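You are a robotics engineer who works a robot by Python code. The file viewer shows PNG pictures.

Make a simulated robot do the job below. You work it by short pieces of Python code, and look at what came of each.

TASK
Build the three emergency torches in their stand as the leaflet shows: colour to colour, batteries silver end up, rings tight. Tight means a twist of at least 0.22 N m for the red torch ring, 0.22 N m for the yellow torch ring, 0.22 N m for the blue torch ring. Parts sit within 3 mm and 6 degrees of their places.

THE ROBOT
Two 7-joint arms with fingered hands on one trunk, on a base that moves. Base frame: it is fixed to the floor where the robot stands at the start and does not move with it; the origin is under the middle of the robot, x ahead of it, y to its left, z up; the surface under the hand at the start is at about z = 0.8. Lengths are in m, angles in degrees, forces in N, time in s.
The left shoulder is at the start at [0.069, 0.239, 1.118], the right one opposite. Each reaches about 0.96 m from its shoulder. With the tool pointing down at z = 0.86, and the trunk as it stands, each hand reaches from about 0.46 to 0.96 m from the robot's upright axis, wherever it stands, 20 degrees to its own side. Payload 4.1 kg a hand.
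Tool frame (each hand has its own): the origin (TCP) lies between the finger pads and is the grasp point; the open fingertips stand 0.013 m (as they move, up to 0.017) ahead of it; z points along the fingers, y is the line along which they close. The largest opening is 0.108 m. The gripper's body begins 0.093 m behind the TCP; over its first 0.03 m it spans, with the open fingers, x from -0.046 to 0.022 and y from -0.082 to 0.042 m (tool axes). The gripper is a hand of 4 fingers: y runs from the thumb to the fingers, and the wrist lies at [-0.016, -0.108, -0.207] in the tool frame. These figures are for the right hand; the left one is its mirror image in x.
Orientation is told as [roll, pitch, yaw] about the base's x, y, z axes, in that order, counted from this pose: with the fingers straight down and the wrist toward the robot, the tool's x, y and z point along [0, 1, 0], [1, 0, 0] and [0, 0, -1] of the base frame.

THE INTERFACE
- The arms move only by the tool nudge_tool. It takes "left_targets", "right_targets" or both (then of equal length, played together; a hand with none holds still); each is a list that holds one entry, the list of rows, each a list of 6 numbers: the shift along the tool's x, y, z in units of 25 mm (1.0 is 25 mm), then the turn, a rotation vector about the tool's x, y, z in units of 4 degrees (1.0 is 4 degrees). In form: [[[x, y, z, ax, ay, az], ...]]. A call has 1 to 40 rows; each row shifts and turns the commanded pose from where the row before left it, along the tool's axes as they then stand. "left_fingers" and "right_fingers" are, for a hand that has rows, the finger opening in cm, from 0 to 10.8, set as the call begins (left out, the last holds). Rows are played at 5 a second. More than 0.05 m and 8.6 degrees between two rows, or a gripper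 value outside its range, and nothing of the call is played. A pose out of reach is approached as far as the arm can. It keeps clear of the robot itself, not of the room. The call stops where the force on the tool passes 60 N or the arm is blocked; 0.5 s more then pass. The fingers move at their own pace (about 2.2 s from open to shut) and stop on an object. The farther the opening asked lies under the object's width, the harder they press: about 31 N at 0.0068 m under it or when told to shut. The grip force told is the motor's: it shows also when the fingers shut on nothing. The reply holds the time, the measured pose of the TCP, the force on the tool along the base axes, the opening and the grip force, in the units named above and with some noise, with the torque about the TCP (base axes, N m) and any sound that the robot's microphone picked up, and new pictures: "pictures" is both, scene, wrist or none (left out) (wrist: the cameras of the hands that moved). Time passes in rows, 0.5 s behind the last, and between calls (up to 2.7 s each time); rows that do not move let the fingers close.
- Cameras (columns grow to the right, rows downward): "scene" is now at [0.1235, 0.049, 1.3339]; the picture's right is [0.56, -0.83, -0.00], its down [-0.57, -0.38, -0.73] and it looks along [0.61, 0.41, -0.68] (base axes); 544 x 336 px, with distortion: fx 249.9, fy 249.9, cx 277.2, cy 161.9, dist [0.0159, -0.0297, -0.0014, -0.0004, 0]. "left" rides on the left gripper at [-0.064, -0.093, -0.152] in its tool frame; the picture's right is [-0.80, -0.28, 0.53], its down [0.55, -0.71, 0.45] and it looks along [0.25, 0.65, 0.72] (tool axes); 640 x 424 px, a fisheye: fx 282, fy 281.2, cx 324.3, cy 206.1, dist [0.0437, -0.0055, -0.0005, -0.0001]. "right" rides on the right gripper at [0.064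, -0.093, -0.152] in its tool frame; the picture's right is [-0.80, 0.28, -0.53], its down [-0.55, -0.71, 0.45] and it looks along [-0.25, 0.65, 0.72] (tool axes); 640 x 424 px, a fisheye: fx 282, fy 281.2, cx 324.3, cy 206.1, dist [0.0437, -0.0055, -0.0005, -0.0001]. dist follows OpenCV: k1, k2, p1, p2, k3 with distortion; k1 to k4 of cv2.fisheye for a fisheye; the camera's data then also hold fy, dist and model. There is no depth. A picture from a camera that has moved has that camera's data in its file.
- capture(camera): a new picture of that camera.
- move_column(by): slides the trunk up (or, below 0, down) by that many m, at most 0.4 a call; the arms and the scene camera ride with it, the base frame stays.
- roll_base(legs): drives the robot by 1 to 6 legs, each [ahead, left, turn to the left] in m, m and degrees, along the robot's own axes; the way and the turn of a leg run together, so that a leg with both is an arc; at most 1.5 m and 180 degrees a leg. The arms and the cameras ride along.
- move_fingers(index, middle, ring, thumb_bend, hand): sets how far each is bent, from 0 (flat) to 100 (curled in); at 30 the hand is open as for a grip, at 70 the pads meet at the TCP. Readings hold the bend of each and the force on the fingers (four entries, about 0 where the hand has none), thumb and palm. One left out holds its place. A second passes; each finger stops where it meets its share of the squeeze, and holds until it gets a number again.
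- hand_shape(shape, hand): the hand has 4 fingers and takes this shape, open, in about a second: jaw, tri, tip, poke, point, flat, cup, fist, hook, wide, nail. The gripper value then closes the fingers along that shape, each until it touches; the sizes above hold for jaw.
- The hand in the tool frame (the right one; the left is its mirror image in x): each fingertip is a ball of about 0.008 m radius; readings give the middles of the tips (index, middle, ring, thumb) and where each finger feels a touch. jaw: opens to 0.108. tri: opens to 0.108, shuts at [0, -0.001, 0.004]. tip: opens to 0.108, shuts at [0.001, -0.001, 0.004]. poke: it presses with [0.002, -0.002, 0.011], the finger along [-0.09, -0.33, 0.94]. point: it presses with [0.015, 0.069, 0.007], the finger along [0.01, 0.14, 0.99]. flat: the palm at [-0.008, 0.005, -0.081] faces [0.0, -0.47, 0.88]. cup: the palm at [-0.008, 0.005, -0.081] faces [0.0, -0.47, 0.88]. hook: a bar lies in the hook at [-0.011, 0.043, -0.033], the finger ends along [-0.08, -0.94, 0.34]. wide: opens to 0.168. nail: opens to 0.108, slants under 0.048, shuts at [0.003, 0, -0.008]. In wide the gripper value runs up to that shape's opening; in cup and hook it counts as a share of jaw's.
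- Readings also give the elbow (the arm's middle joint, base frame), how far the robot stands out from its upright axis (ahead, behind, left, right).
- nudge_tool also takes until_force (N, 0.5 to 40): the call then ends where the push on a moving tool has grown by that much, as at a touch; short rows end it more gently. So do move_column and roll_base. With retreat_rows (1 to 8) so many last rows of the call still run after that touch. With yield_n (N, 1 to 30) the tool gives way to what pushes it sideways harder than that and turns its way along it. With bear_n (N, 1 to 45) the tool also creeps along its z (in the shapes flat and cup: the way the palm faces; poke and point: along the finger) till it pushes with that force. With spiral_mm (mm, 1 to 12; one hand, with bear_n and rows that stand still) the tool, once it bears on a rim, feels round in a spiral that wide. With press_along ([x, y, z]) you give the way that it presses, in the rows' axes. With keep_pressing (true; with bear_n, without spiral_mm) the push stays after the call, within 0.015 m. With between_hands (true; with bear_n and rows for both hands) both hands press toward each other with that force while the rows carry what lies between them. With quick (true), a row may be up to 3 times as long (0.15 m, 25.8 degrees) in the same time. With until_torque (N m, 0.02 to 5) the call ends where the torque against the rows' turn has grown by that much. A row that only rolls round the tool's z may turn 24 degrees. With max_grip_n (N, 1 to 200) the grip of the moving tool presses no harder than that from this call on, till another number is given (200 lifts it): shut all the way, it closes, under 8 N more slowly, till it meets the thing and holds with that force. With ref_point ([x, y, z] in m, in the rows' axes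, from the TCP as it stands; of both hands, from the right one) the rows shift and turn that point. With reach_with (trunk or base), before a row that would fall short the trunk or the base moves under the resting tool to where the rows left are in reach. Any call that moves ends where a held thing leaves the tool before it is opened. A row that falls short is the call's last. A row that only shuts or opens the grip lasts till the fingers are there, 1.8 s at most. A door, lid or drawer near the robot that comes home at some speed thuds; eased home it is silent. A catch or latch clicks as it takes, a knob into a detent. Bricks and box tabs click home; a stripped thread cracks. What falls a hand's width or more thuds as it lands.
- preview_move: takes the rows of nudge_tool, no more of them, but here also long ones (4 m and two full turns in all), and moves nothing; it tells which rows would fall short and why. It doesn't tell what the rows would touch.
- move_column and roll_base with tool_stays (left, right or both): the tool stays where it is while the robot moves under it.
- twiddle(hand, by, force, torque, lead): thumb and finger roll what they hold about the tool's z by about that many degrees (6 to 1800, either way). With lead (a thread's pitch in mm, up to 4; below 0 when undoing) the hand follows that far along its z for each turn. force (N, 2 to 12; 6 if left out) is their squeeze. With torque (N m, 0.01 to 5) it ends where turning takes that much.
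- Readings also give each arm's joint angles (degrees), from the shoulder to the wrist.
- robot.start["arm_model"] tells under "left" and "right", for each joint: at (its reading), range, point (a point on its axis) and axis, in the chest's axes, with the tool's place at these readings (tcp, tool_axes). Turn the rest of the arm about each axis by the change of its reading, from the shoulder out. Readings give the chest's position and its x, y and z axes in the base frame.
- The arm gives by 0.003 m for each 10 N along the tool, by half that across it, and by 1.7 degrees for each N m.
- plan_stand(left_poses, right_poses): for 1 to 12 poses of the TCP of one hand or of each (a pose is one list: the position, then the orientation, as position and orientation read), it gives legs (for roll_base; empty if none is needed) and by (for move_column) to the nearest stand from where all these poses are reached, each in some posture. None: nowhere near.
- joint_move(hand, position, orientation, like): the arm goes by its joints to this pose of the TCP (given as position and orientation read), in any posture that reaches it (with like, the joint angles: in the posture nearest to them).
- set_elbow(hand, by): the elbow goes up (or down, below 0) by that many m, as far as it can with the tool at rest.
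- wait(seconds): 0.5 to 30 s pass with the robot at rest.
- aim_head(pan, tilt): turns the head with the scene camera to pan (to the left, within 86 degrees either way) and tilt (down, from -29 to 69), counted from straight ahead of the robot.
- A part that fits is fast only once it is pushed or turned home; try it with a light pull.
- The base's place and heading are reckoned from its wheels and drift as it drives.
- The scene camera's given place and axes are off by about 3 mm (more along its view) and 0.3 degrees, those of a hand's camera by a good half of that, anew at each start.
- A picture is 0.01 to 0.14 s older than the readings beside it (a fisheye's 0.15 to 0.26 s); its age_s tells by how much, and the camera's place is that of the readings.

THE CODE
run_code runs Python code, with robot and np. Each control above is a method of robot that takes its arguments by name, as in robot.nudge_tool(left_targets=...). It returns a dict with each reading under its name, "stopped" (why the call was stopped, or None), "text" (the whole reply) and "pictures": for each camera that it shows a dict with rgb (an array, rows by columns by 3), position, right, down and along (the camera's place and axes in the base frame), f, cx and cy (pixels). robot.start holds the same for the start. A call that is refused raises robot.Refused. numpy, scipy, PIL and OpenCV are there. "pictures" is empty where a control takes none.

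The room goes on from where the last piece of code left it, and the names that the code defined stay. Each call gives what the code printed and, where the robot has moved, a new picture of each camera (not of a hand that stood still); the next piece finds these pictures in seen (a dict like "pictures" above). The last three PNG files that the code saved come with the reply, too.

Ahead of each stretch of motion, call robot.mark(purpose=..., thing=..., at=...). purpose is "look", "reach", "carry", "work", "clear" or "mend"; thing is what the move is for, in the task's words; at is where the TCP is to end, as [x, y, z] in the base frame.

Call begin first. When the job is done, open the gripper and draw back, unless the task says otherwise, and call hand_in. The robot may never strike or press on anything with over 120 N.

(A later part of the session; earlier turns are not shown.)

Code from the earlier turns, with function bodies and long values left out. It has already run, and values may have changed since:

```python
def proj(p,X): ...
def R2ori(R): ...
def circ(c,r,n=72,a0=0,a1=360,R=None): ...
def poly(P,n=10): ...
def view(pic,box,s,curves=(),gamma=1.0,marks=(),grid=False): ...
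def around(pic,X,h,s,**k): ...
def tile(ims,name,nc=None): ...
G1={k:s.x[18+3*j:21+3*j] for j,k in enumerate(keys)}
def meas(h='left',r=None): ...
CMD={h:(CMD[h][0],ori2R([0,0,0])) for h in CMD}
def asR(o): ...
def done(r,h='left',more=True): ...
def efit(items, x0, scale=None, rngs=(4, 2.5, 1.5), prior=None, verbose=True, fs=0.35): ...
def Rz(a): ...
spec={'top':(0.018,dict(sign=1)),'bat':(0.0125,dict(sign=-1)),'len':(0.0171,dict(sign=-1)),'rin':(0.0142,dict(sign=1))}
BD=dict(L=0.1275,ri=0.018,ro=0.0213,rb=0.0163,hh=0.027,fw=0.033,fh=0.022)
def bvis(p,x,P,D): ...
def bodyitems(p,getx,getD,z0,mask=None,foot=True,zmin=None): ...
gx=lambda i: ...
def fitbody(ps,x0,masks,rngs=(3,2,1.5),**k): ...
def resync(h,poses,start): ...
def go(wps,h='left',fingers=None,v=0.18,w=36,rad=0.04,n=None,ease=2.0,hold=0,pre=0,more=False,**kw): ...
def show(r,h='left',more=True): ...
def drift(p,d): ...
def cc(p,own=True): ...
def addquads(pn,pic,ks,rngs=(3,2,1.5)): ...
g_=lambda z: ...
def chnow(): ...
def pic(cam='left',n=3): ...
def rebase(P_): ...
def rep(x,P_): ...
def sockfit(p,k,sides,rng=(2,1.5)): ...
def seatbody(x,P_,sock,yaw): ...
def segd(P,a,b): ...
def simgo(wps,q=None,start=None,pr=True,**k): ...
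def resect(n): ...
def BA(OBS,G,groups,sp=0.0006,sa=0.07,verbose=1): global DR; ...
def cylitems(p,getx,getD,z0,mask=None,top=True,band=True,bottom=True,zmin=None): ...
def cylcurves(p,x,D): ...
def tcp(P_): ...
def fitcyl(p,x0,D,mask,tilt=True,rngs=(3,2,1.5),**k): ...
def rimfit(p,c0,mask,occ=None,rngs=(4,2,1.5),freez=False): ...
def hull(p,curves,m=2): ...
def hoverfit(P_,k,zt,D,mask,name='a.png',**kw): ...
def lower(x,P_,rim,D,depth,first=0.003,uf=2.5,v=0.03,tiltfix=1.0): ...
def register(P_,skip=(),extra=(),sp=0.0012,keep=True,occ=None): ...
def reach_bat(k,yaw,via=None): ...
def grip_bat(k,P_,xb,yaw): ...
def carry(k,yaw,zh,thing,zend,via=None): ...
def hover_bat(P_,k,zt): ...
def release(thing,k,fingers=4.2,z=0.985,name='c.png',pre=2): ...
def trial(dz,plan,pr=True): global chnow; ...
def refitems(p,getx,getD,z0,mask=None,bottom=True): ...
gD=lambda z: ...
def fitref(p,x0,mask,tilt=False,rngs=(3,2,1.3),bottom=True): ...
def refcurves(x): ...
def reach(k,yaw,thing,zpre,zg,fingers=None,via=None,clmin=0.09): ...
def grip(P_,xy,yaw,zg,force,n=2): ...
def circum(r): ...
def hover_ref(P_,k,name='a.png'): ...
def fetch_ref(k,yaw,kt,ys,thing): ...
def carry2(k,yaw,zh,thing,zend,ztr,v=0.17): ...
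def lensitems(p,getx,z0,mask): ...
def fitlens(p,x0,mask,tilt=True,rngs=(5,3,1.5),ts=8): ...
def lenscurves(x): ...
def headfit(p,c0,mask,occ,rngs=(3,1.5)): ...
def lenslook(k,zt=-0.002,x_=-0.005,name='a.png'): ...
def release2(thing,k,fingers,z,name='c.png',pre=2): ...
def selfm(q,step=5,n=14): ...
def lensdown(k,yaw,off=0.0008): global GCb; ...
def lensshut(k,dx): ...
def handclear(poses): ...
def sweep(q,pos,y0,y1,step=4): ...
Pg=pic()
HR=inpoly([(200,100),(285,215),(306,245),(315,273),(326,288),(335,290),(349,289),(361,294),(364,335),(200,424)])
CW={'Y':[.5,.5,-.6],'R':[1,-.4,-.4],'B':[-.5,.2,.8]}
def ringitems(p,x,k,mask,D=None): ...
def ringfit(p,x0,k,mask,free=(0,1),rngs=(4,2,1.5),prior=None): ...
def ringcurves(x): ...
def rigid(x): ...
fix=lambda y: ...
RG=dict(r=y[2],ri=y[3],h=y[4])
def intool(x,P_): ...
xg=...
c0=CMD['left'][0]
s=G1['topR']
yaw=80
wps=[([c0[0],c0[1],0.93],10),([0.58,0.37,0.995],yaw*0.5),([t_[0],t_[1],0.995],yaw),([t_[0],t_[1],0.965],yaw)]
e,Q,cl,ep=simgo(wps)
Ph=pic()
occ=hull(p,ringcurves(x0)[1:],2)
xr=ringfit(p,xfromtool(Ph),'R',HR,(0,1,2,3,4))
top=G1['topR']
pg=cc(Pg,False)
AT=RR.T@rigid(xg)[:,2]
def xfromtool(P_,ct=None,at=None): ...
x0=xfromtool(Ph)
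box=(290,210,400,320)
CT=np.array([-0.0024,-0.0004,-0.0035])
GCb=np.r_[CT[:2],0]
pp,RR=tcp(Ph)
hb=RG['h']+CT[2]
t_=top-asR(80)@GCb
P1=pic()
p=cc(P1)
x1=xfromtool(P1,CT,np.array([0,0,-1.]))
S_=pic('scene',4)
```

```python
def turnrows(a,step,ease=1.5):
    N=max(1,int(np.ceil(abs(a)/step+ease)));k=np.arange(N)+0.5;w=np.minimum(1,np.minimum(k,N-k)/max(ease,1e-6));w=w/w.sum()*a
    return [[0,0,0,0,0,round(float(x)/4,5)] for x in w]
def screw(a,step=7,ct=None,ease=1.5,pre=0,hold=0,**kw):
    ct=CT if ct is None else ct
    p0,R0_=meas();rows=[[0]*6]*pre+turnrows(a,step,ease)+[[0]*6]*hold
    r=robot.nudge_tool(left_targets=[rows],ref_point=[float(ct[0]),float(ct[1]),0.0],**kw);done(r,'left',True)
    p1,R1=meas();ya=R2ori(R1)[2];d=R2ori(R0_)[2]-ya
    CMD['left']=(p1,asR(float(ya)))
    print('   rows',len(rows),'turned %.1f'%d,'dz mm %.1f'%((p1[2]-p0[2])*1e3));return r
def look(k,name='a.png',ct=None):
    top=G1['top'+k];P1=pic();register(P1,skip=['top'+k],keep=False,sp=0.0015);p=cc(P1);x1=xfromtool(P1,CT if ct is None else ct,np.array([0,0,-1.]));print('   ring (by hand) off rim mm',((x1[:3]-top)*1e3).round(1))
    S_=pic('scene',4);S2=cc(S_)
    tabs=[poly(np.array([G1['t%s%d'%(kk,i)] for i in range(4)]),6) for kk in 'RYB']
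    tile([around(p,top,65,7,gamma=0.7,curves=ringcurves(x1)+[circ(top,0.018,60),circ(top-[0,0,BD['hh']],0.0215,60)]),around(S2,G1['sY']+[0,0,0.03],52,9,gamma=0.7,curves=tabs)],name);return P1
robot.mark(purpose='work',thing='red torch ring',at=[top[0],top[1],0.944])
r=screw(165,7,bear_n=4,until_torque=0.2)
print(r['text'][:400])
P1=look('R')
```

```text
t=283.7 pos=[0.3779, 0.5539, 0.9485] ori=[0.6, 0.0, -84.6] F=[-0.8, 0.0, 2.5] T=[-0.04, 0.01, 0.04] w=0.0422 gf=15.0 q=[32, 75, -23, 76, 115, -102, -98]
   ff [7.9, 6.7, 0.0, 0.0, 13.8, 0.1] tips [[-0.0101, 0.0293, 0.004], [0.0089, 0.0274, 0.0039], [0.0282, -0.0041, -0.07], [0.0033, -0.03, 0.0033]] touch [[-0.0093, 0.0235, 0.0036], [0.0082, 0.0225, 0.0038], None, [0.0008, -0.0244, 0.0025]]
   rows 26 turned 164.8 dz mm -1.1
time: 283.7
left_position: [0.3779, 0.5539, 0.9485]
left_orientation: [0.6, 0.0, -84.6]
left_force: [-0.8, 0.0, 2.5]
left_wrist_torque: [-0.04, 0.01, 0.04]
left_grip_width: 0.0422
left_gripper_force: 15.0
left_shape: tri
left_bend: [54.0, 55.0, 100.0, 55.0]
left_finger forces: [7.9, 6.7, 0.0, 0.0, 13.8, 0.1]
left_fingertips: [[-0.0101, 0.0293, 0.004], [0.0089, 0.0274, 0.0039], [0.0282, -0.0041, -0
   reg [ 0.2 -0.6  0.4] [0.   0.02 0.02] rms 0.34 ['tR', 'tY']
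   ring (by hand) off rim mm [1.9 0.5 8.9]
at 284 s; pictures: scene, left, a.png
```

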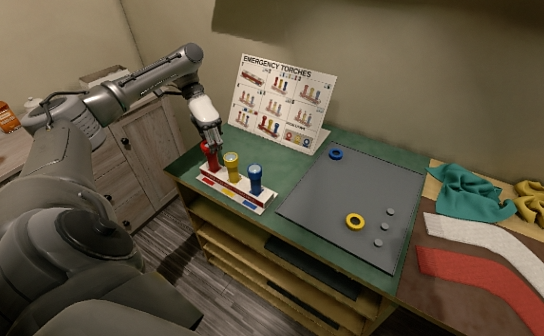

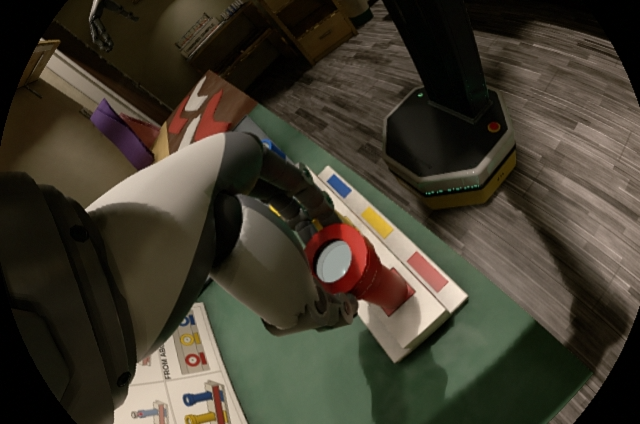

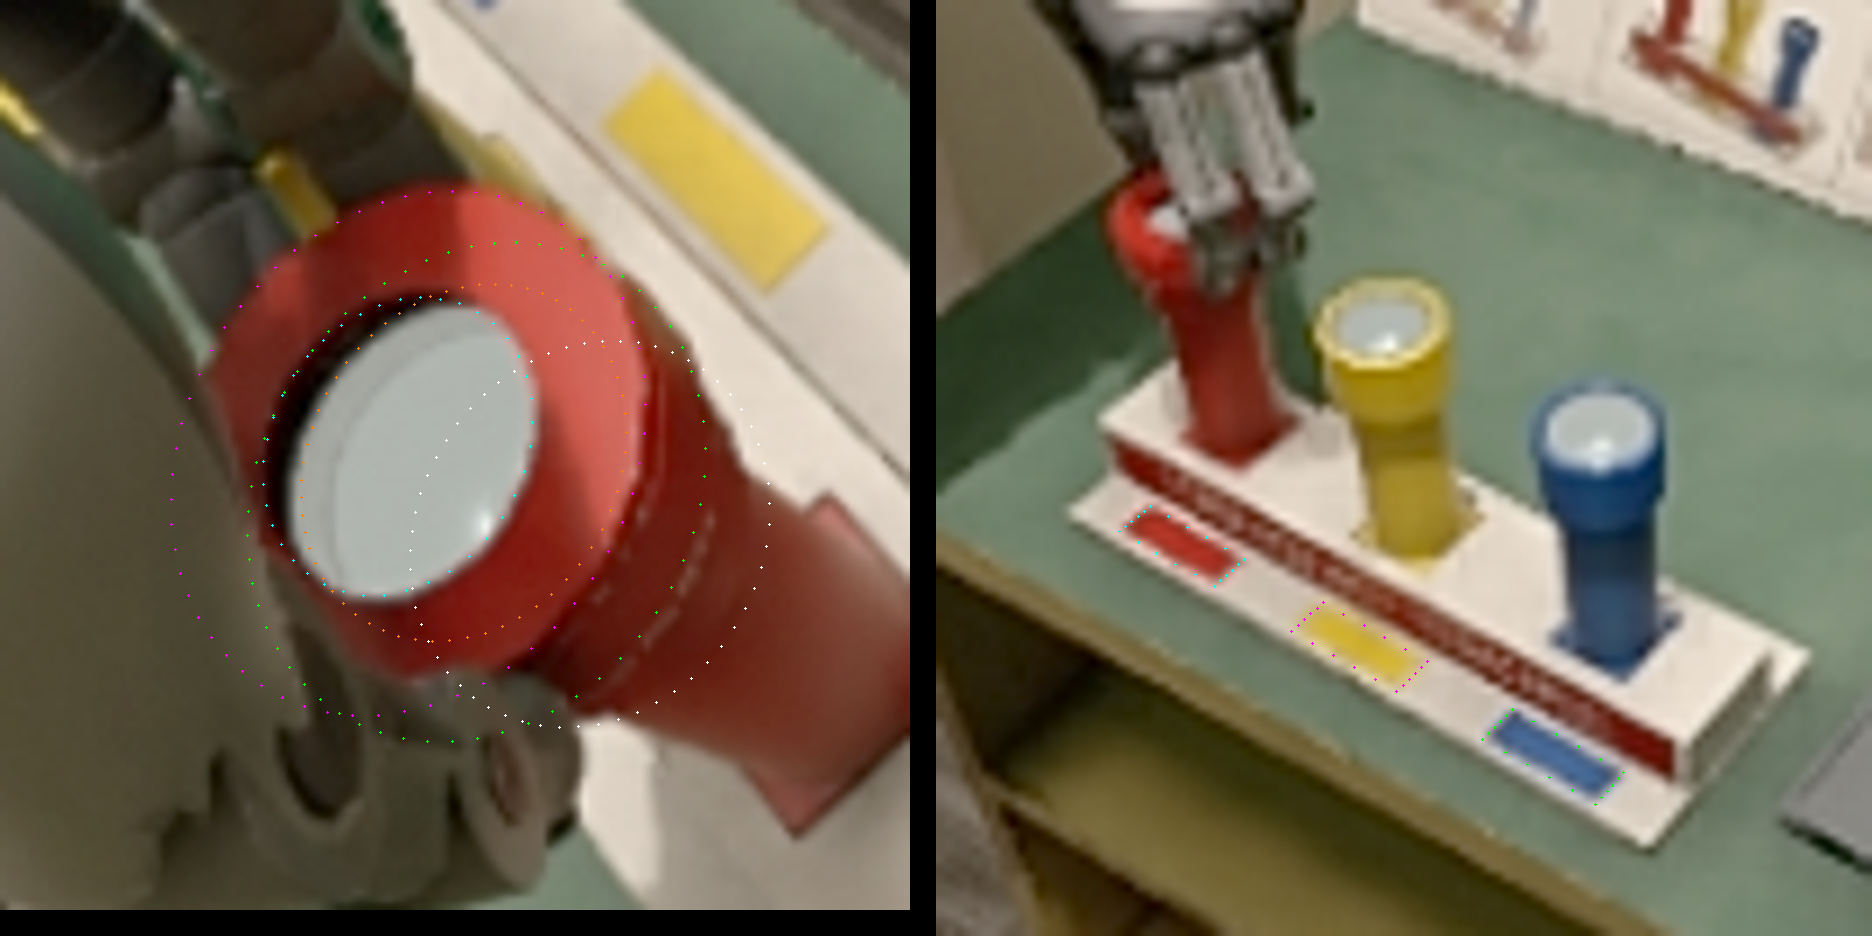

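```python
try:
    r=screw(-165,14,pre=1,left_fingers=6.0)
except robot.Refused as e:
    print('refused',e)
P2=pic();register(P2,skip=['topR'],keep=False,sp=0.0015);p=cc(P2)
pp,RR=tcp(P2);print('grasp centre off rim',((pp+RR@CT-top)*1e3).round(1))
x2=np.r_[top+[0,0,0.009],0,0]
tile([around(p,top,65,7,gamma=0.7,curves=ringcurves(x2)+[circ(top,0.018,60),circ(top-[0,0,BD['hh']],0.0215,60)]),around(p,top,65,7,gamma=0.7)],'a.png')
```

```text
t=288.2 pos=[0.3722, 0.5554, 0.9473] ori=[0.0, -0.3, 80.4] F=[-0.1, -0.7, 0.0] T=[0.02, 0.01, 0.0] w=0.0604 gf=0.0 q=[8, 83, -24, 122, 39, -86, 102]
   ff [0.0, 0.1, 0.1, 0.1, 0.0, 0.1] tips [[-0.0091, 0.038, 0.0051], [0.0088, 0.0381, 0.0038], [0.0268, -0.0082, -0.0602], [0.0033, -0.0383, 0.0032]] touch None
   rows 15 turned -165.0 dz mm -1.2
grasp centre off rim [-1.4  0.6  6.9]
at 288 s; pictures: scene, left, a.png
```

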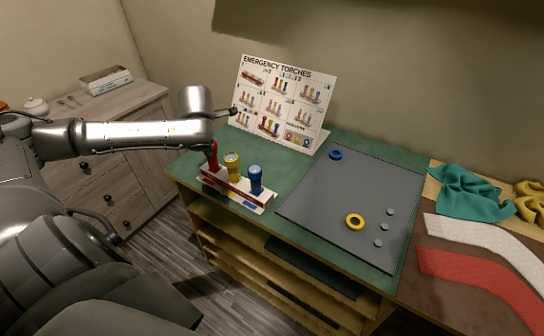

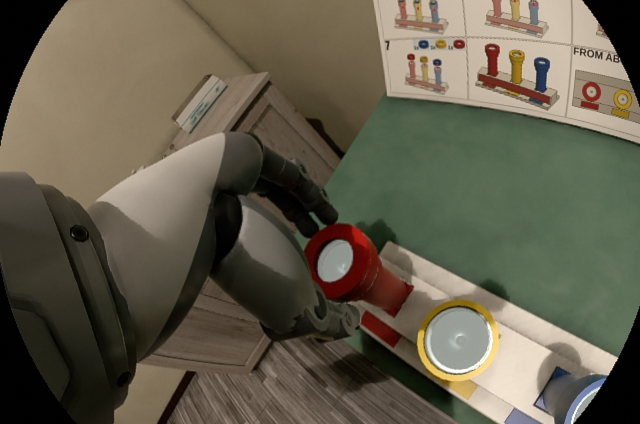

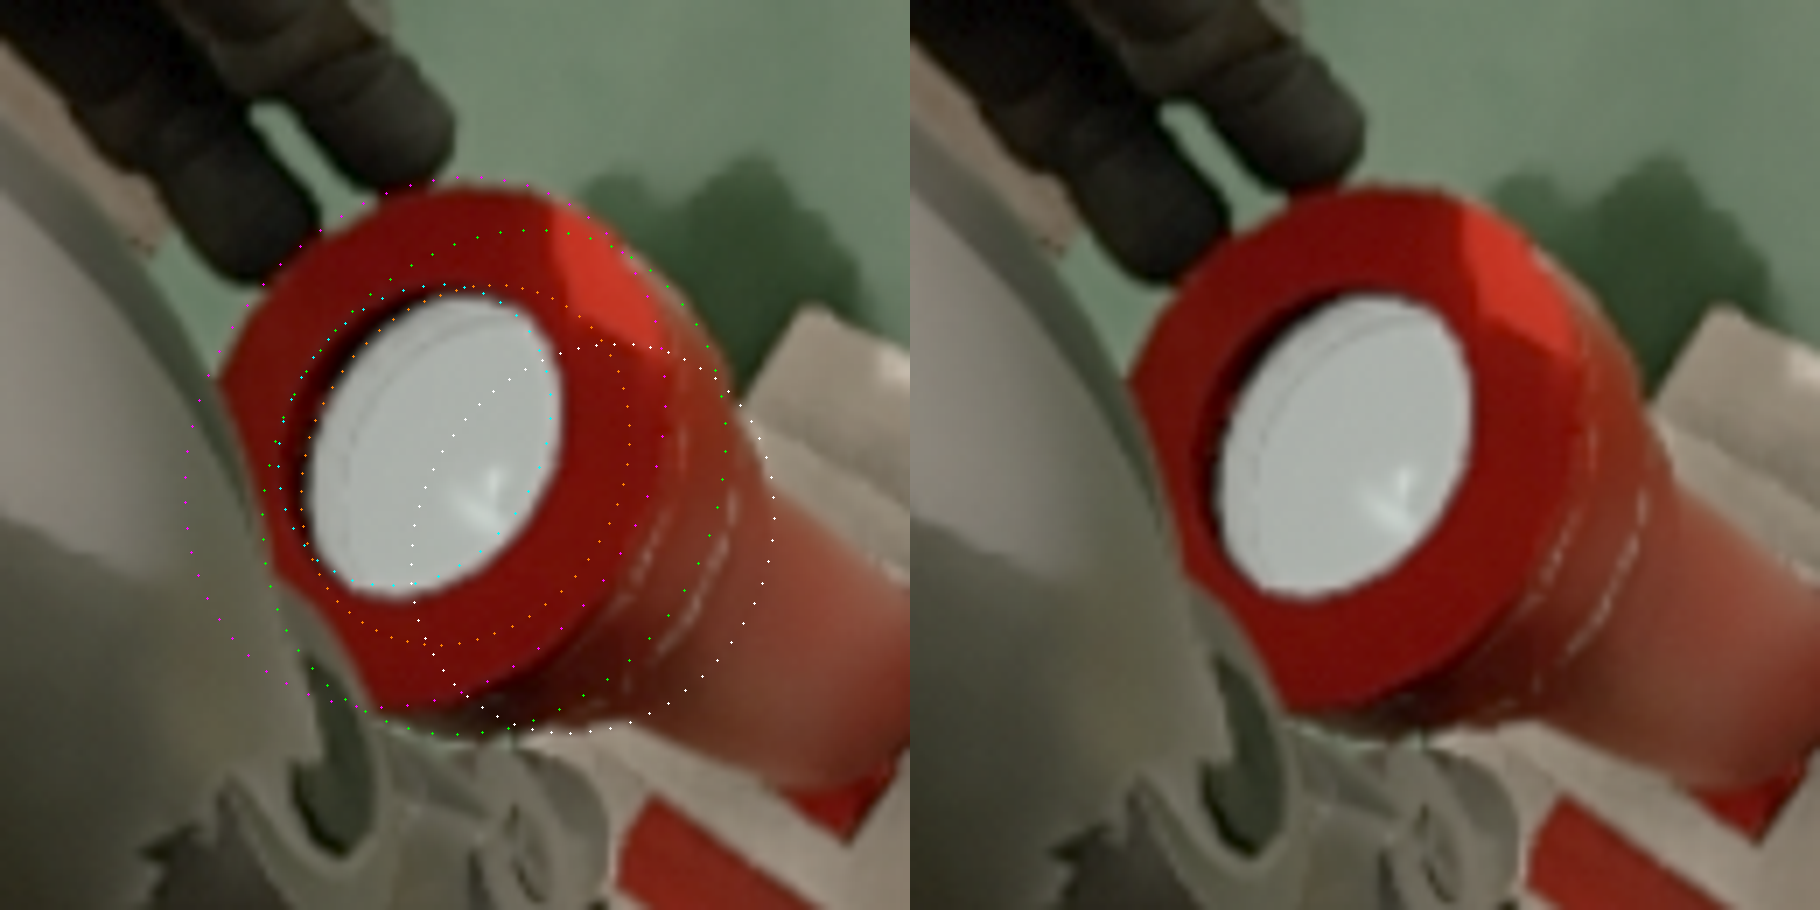

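```python
r=screw(165,9,pre=1,left_fingers=0,max_grip_n=10,bear_n=3,until_torque=0.12)
P1=look('R')
```

```text
t=294.1 pos=[0.3783, 0.5546, 0.9453] ori=[0.4, -0.1, -85.1] F=[1.2, 0.6, 2.7] T=[-0.05, -0.01, 0.04] w=0.044 gf=9.7 q=[32, 75, -23, 76, 115, -102, -99]
   ff [5.2, 3.5, 0.0, 0.0, 9.0, 0.0] tips [[-0.0103, 0.0295, 0.0053], [0.008, 0.0279, 0.0041], [0.0275, -0.0037, -0.0713], [0.0031, -0.0326, 0.0031]] touch [[-0.0094, 0.0246, 0.0053], [0.0055, 0.0237, 0.0043], None, [0.0031, -0.0255, 0.0034]]
   rows 21 turned 165.5 dz mm -2.0
   reg [-0.1 -1.2  0.3] [0.01 0.03 0.05] rms 0.70 ['tR', 'tY']
   ring (by hand) off rim mm [1.7 0.  6.1]
at 294 s; pictures: scene, left, a.png
```

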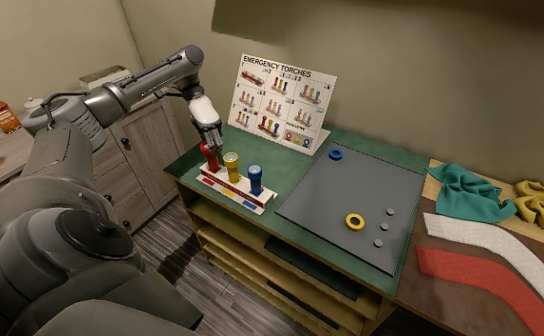

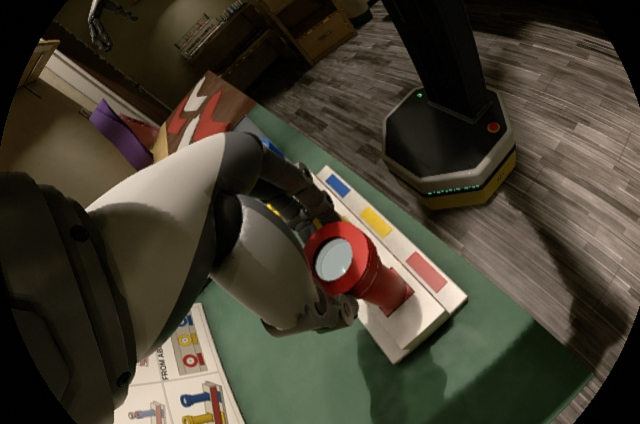

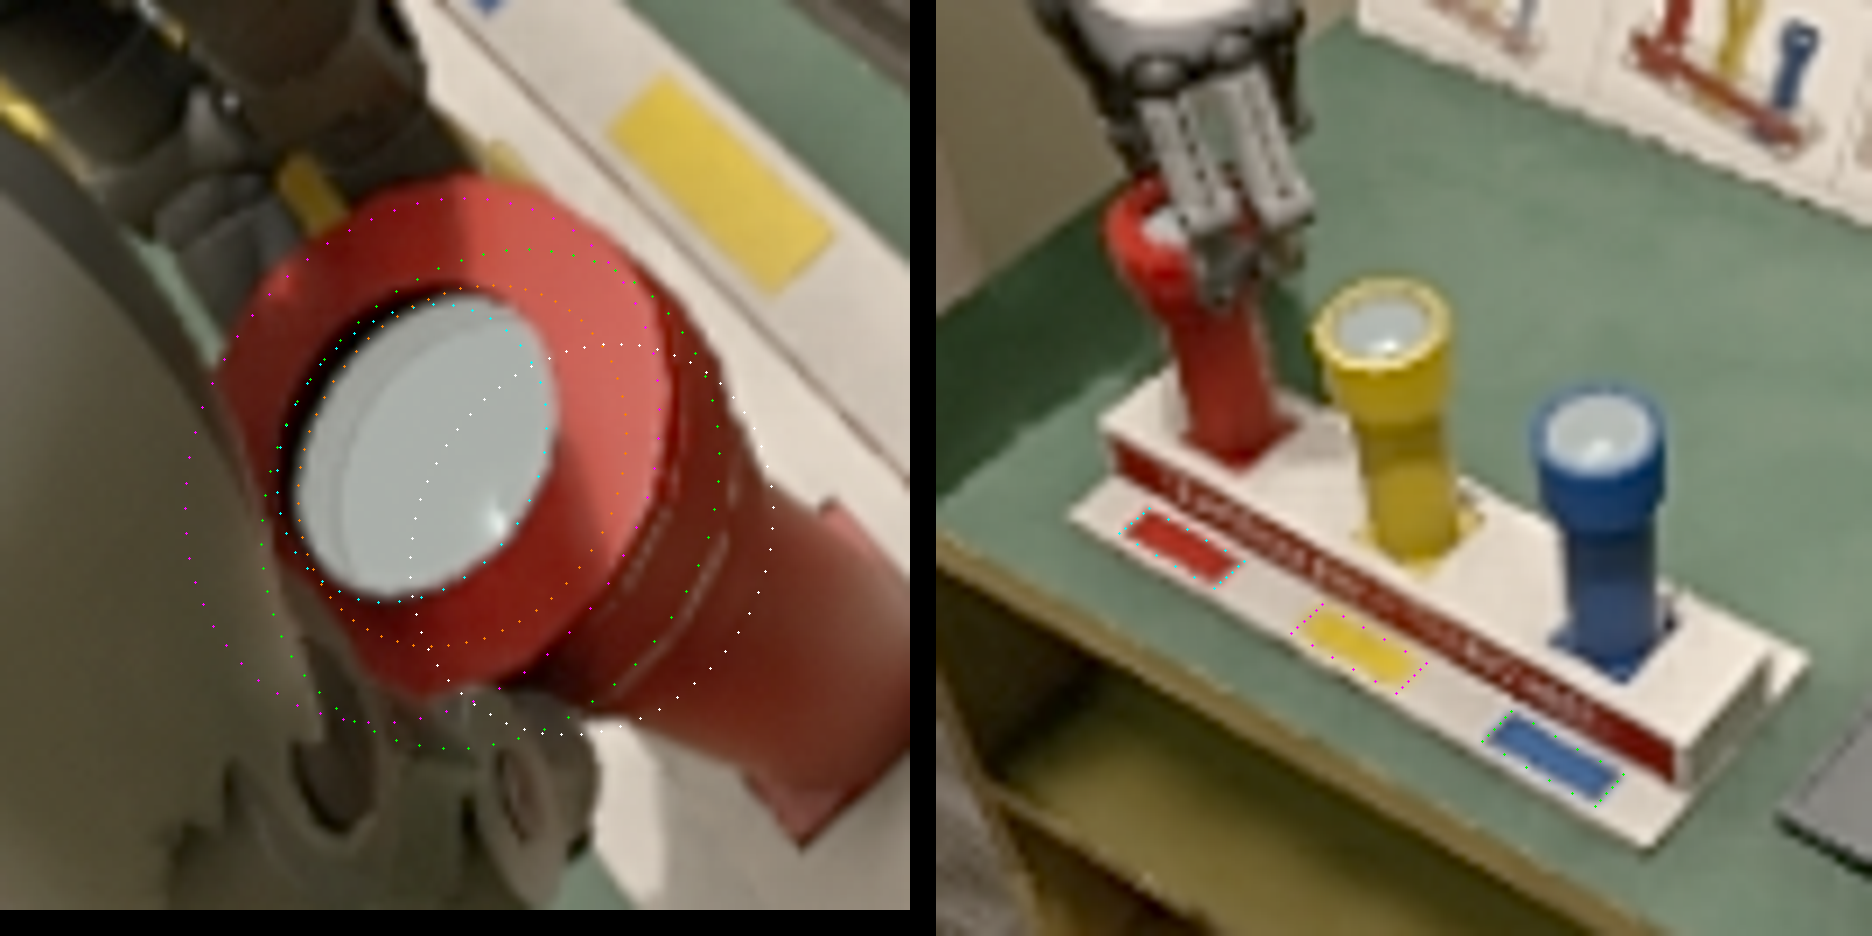

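```python
def back(a,up=0.0,dxy=(0,0),step=14,fingers=6.0,ct=None):
    ct=CT if ct is None else ct
    p0,R0_=meas();rows=turnrows(-a,step,1.5);rows[0][2]=-up/0.025
    Re=R0_@Rz(-a);d=Re.T@np.r_[dxy,0]/0.025;rows[-1][0]=float(d[0]);rows[-1][1]=float(d[1])
    r=robot.nudge_tool(left_targets=[[[0]*6]+rows],left_fingers=fingers,ref_point=[float(ct[0]),float(ct[1]),0.0]);done(r,'left',False)
    p1,R1=meas();CMD['left']=(p1,asR(float(R2ori(R1)[2])));return r
CT=np.array([-0.0026,-0.0002,-0.0035])
r=back(165,0.003)
Pb=pic();register(Pb,skip=['topR'],keep=False,sp=0.0015);pp,RR=tcp(Pb);print('grasp centre off rim',((pp+RR@CT-top)*1e3).round(1))
r=screw(165,9,pre=1,left_fingers=0,max_grip_n=10,bear_n=3,until_torque=0.12)
P1=look('R')
```

```text
t=298.6 pos=[0.3729, 0.554, 0.9464] ori=[-0.1, 0.0, 80.4] F=[-0.2, 1.1, 0.4] T=[-0.03, -0.01, 0.01] w=0.0603 gf=0.1 q=[8, 83, -24, 122, 39, -86, 102]
grasp centre off rim [-1.2  0.1  7.5]
t=304.6 pos=[0.3788, 0.553, 0.9439] ori=[0.1, 0.1, -84.7] F=[0.9, -0.7, 2.3] T=[-0.05, -0.02, 0.05] w=0.0415 gf=9.5 q=[32, 75, -23, 76, 115, -102, -98]
   ff [5.9, 4.0, 0.0, 0.0, 8.8, 0.1] tips [[-0.0101, 0.0281, 0.0047], [0.0087, 0.0265, 0.0034], [0.0282, -0.0052, -0.0706], [0.003, -0.0321, 0.0025]] touch [[-0.0083, 0.0224, 0.0057], [0.0075, 0.0218, 0.0039], None, [0.0007, -0.0261, 0.0017]]
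   rows 21 turned 165.1 dz mm -2.5
   reg [-0.1 -1.9  1.2] [-0.02  0.03  0.03] rms 0.40 ['tR', 'tY']
   ring (by hand) off rim mm [ 1.2 -1.2  6.3]
at 305 s; pictures: scene, a.png
```

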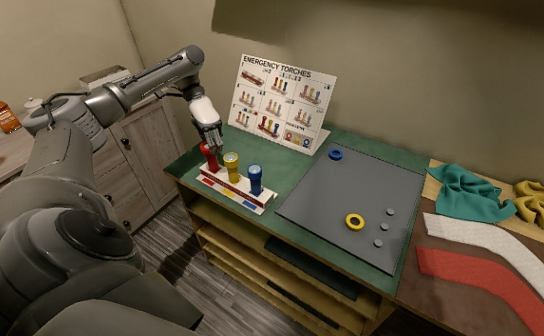

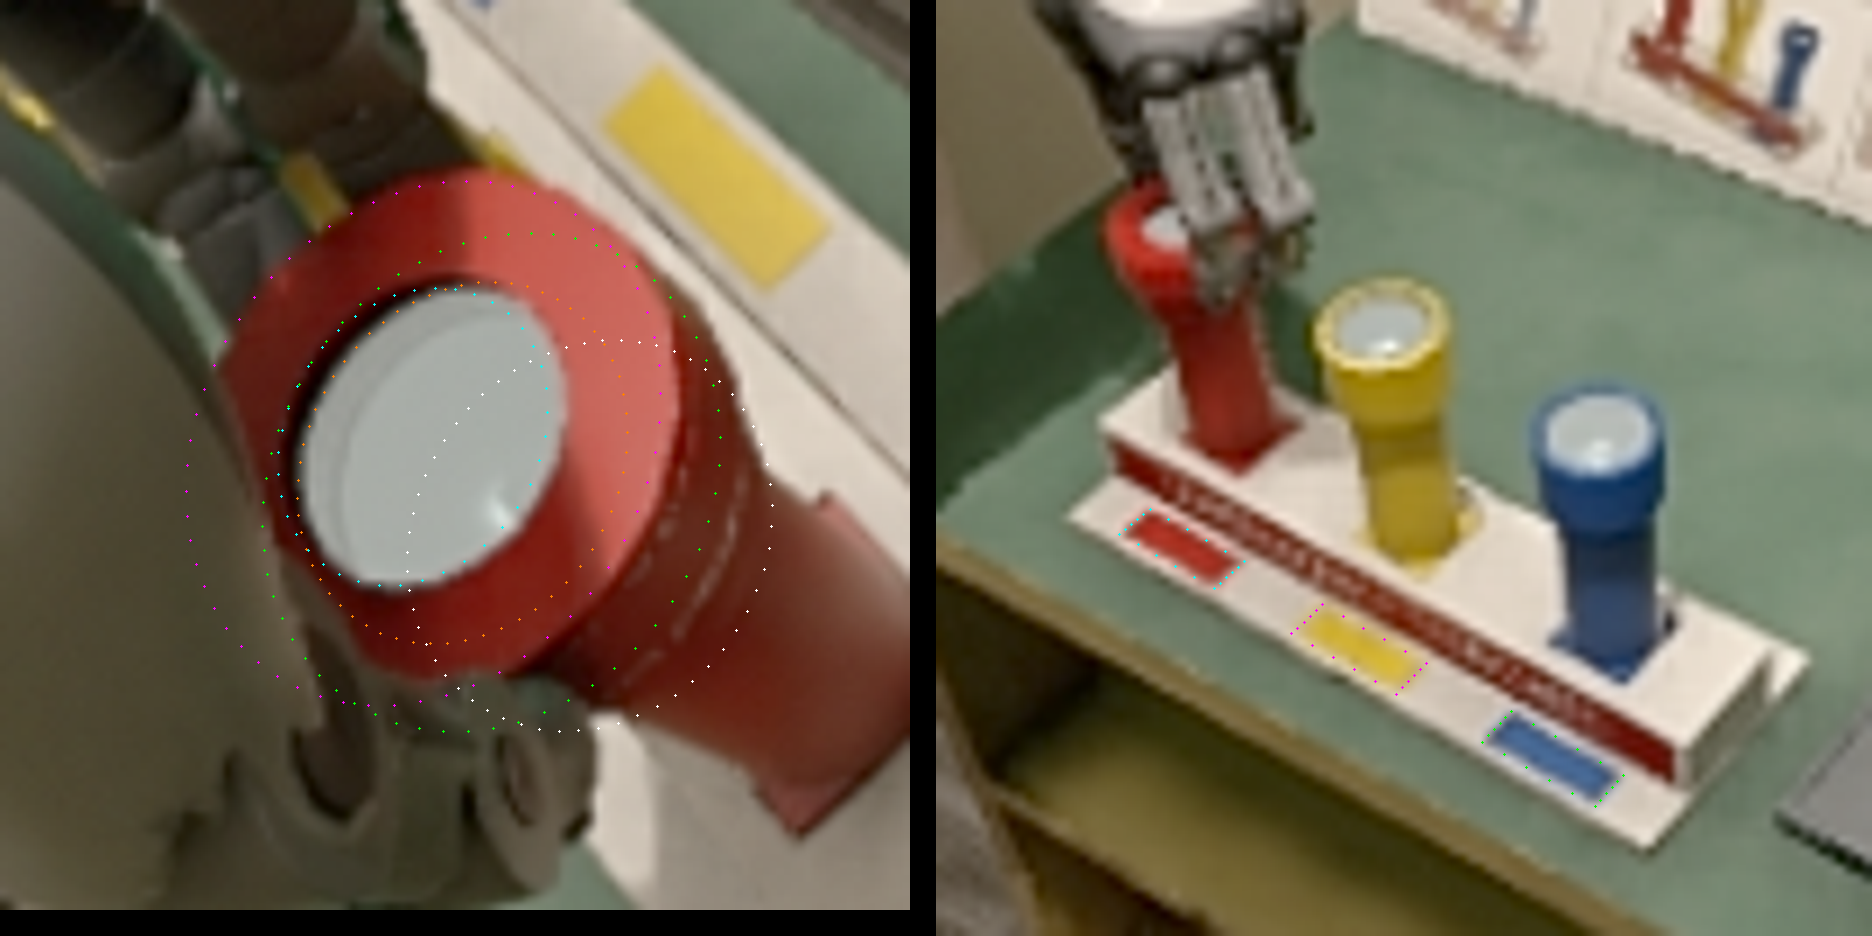

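```python
r=back(165,0.002,(0.0016,0.0003),ct=np.array([-0.0038,0,0]))
CT=np.array([-0.0022,0.0,-0.0035])
Pb=pic();pp,RR=tcp(Pb);print('grasp centre off rim',((pp+RR@CT-top)*1e3).round(1))
r=screw(165,7,pre=1,left_fingers=0,max_grip_n=10,bear_n=3,until_torque=0.1)
P1=look('R')
```

```text
t=309.1 pos=[0.3718, 0.5543, 0.9448] ori=[-0.4, -0.4, 80.6] F=[0.0, -0.7, -0.6] T=[-0.01, -0.01, -0.01] w=0.061 gf=0.0 q=[6, 82, -22, 122, 38, -87, 101]
grasp centre off rim [-1.  -0.1  5.4]
t=316.2 pos=[0.3767, 0.5544, 0.9441] ori=[0.0, 0.1, -84.8] F=[1.1, 0.1, 3.0] T=[0.0, -0.02, 0.02] w=0.0423 gf=9.9 q=[31, 74, -22, 76, 114, -103, -98]
   ff [6.5, 4.0, 0.0, 0.0, 9.2, 0.1] tips [[-0.0099, 0.0297, 0.0058], [0.0092, 0.0276, 0.0044], [0.0267, -0.0036, -0.0712], [0.0034, -0.031, 0.0029]] touch [[-0.0102, 0.0254, 0.0041], [0.0054, 0.0218, 0.0031], None, [0.0014, -0.0271, 0.0035]]
   rows 27 turned 165.4 dz mm -0.7
   reg [ 1.5 -2.   0.6] [-0.01  0.04  0.01] rms 0.43 ['tR', 'tY']
   ring (by hand) off rim mm [ 0.2 -0.1  4.9]
at 316 s; pictures: scene, a.png
```

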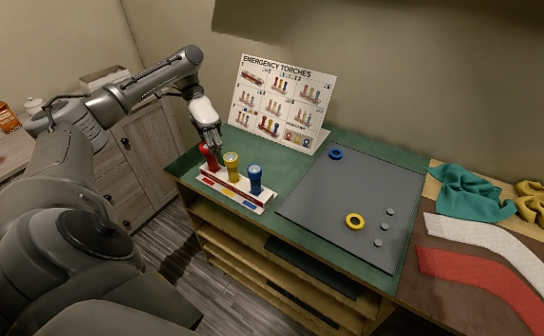

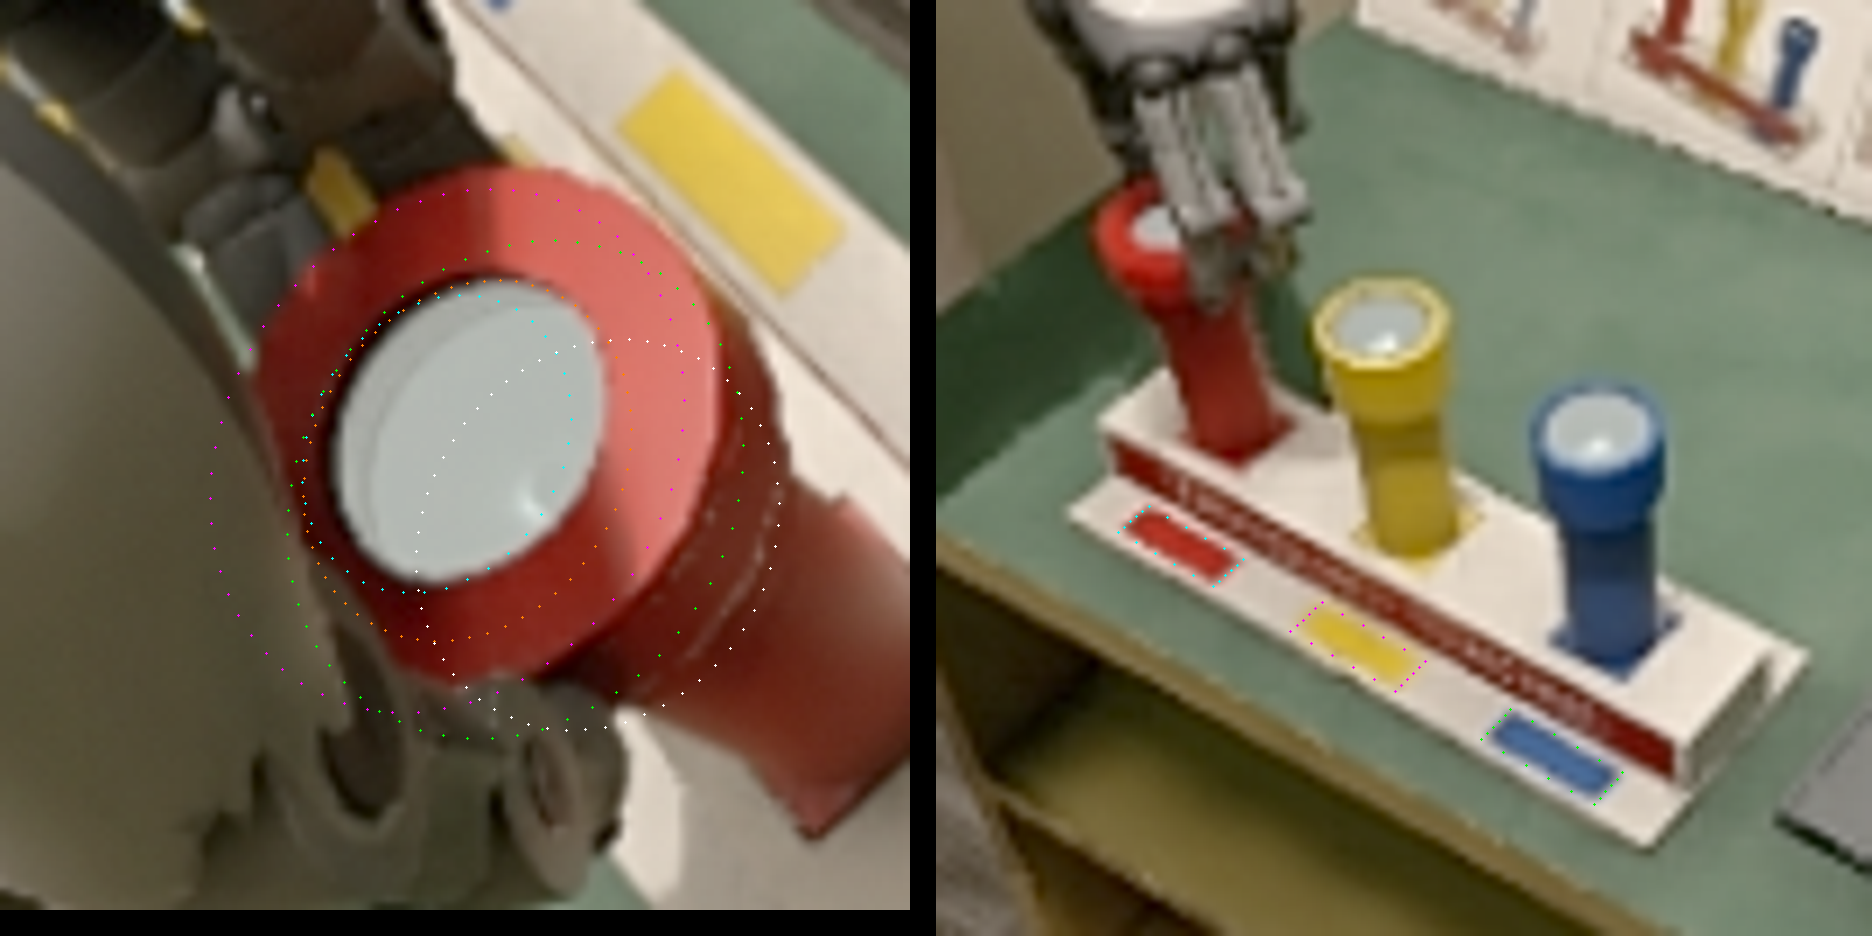

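```python
r=back(165,0.0015,(0.0037,-0.0004))
Pb=pic();register(Pb,skip=['topR'],keep=False,sp=0.0015);p=cc(Pb)
def holefit(p,c0,k,mask,free=(0,1)):
    # near edge of the hole (against the pale lens) and far outer edge
    x=np.array(c0,float);c=p['position']-x;a=np.degrees(np.arctan2(c[1],c[0]));free=list(free)
    def full(y):
        z=x.copy();z[free]=y;return z
    its=[]
    for fn,o in ((lambda y:circ(full(y),RG['ri'],40,a-85,a+85),dict(cw=CW[k],sign=1)),(lambda y:circ(full(y),RG['r'],50,a+95,a+265),dict(cw=CW[k],sign=-1))):
        v=mask(proj(p,fn(x[free])));its.append((p,fn,dict(mask=lambda uv,v=v:v,thr=2,inside=full,**o)))
    return full(efit(its,x[free],rngs=(5,2.5,1.5)))
c2=holefit(p,top+[0,0,0.0048],'R',HR);c3=holefit(p,c2,'R',HR,(0,1,2))
pp,RR=tcp(Pb);print('ring off rim',((c2-top)*1e3).round(1),((c3-top)*1e3).round(1),'in tool',(RR.T@(c2-pp)*1e3).round(1))
tile([around(p,top,65,7,gamma=0.7,curves=ringcurves(np.r_[c2,0,0])+[circ(top-[0,0,BD['hh']],0.0215,60)]),around(p,top,65,7,gamma=0.7)],'a.png')
```

```text
t=320.7 pos=[0.3757, 0.5535, 0.9458] ori=[-0.3, -0.3, 80.4] F=[-0.3, -0.1, -0.3] T=[0.02, 0.01, 0.02] w=0.0609 gf=0.0 q=[7, 81, -22, 122, 37, -87, 101]
   fit n=57 med=0.38 in=0.56
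   fit n=64 med=0.23 in=0.80
ring off rim [ 0.9 -1.9  4.8] [ 2.2 -5.1 10.1] in tool [-2.1 -0.7 -3.9]
at 321 s; pictures: scene, left, a.png
```

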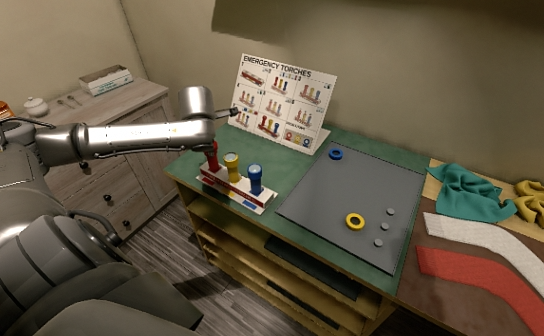

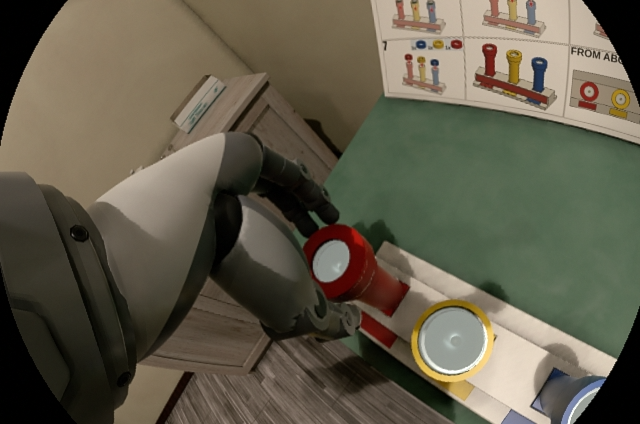

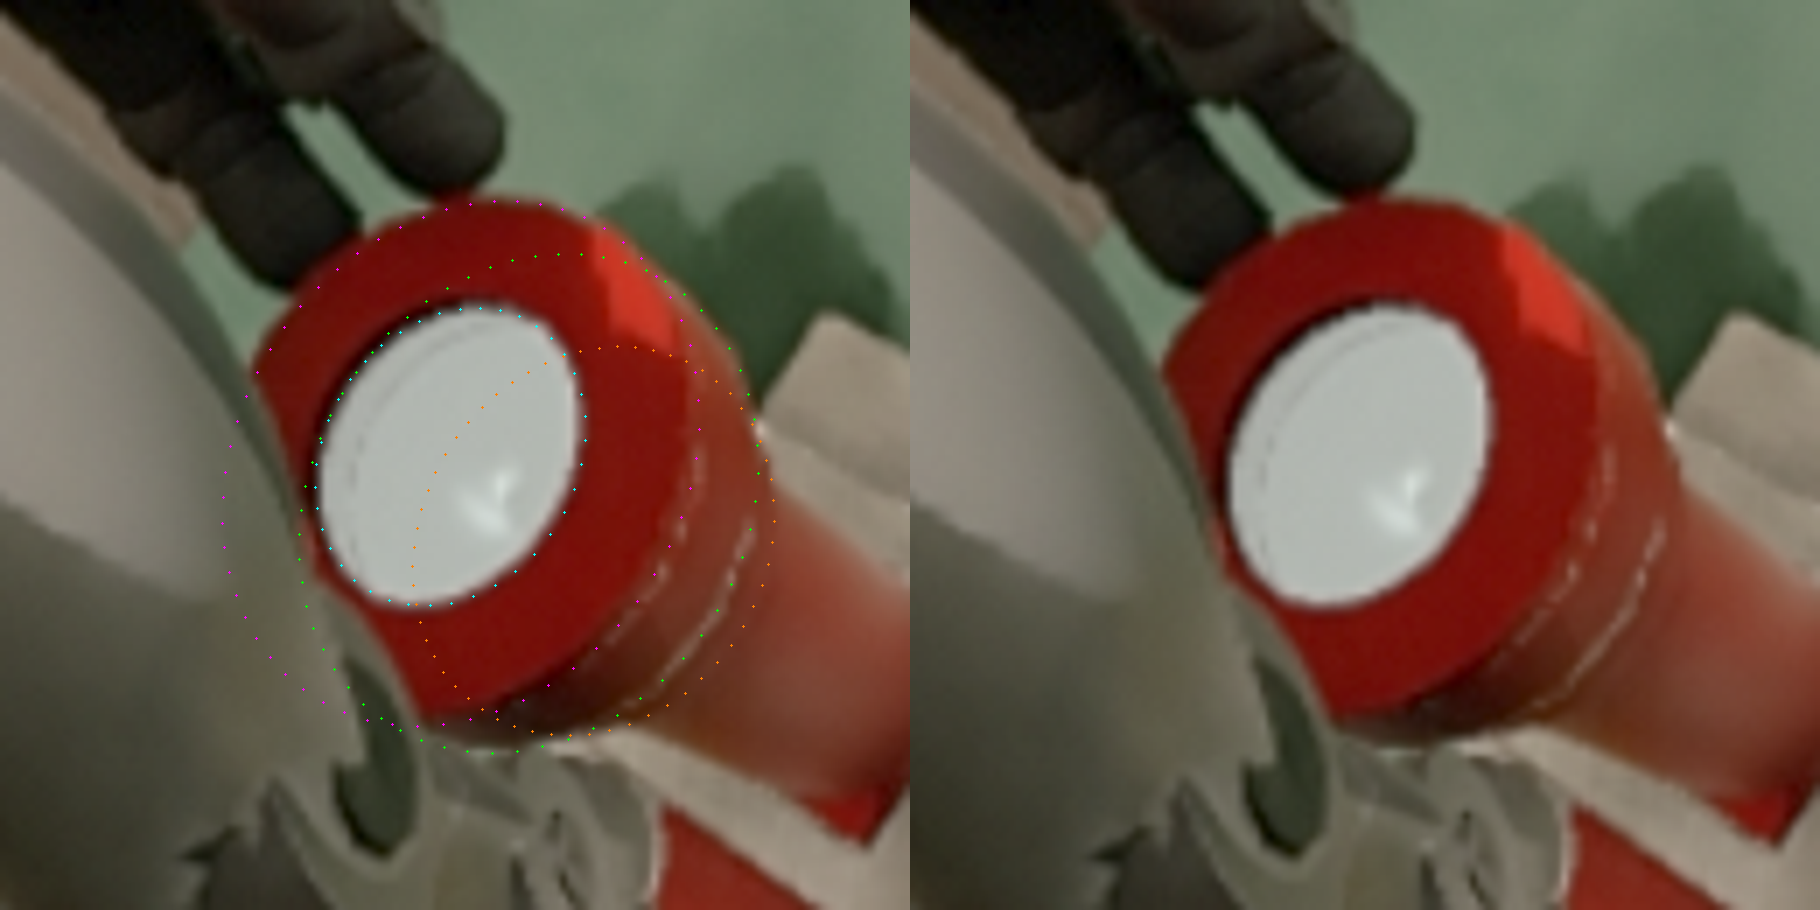

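```python
def screw(a,step=7,ct=None,ease=1.5,pre=0,hold=0,sh=None,**kw):
    ct=CT if ct is None else ct
    p0,R0_=meas();rows=([[sh[0]/0.025,sh[1]/0.025,sh[2]/0.025,0,0,0]] if sh is not None else [])+[[0]*6]*pre+turnrows(a,step,ease)+[[0]*6]*hold
    r=robot.nudge_tool(left_targets=[rows],ref_point=[float(ct[0]),float(ct[1]),0.0],**kw);done(r,'left',True)
    p1,R1=meas();ya=R2ori(R1)[2];d=R2ori(R0_)[2]-ya
    CMD['left']=(p1,asR(float(ya)))
    print('   rows',len(rows),'turned %.1f'%d,'dz mm %.1f'%((p1[2]-p0[2])*1e3));return r
CT=np.array([0.0,0.0,-0.0035])
r=screw(165,6,ct=np.array([0.0005,0,0]),sh=(-0.002,-0.0003,0),pre=1,left_fingers=0,max_grip_n=10,bear_n=3,until_torque=0.1)
print([l for l in r['text'].split('\n') if 'sound' in l or 'heard' in l])
P1=look('R')
```

```text
t=327.4 pos=[0.3774, 0.5536, 0.9426] ori=[0.6, 0.0, -84.7] F=[-1.4, 0.8, 3.6] T=[0.08, 0.04, 0.05] w=0.0431 gf=10.1 q=[31, 75, -21, 77, 114, -102, -98]
   ff [4.5, 4.5, 0.0, 0.0, 9.4, 0.0] tips [[-0.0086, 0.0296, 0.004], [0.0087, 0.0289, 0.0041], [0.0269, -0.005, -0.0713], [0.0024, -0.032, 0.003]] touch [[-0.0085, 0.0234, 0.004], [0.0081, 0.0243, 0.0047], None, [0.0019, -0.0261, 0.0026]]
   rows 31 turned 165.1 dz mm -3.2
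[]
   reg [ 0.3 -0.7  0.6] [0.01 0.03 0.03] rms 0.44 ['tR', 'tY']
   ring (by hand) off rim mm [ 3.1 -1.6  3.8]
at 327 s; pictures: scene, left, a.png
```

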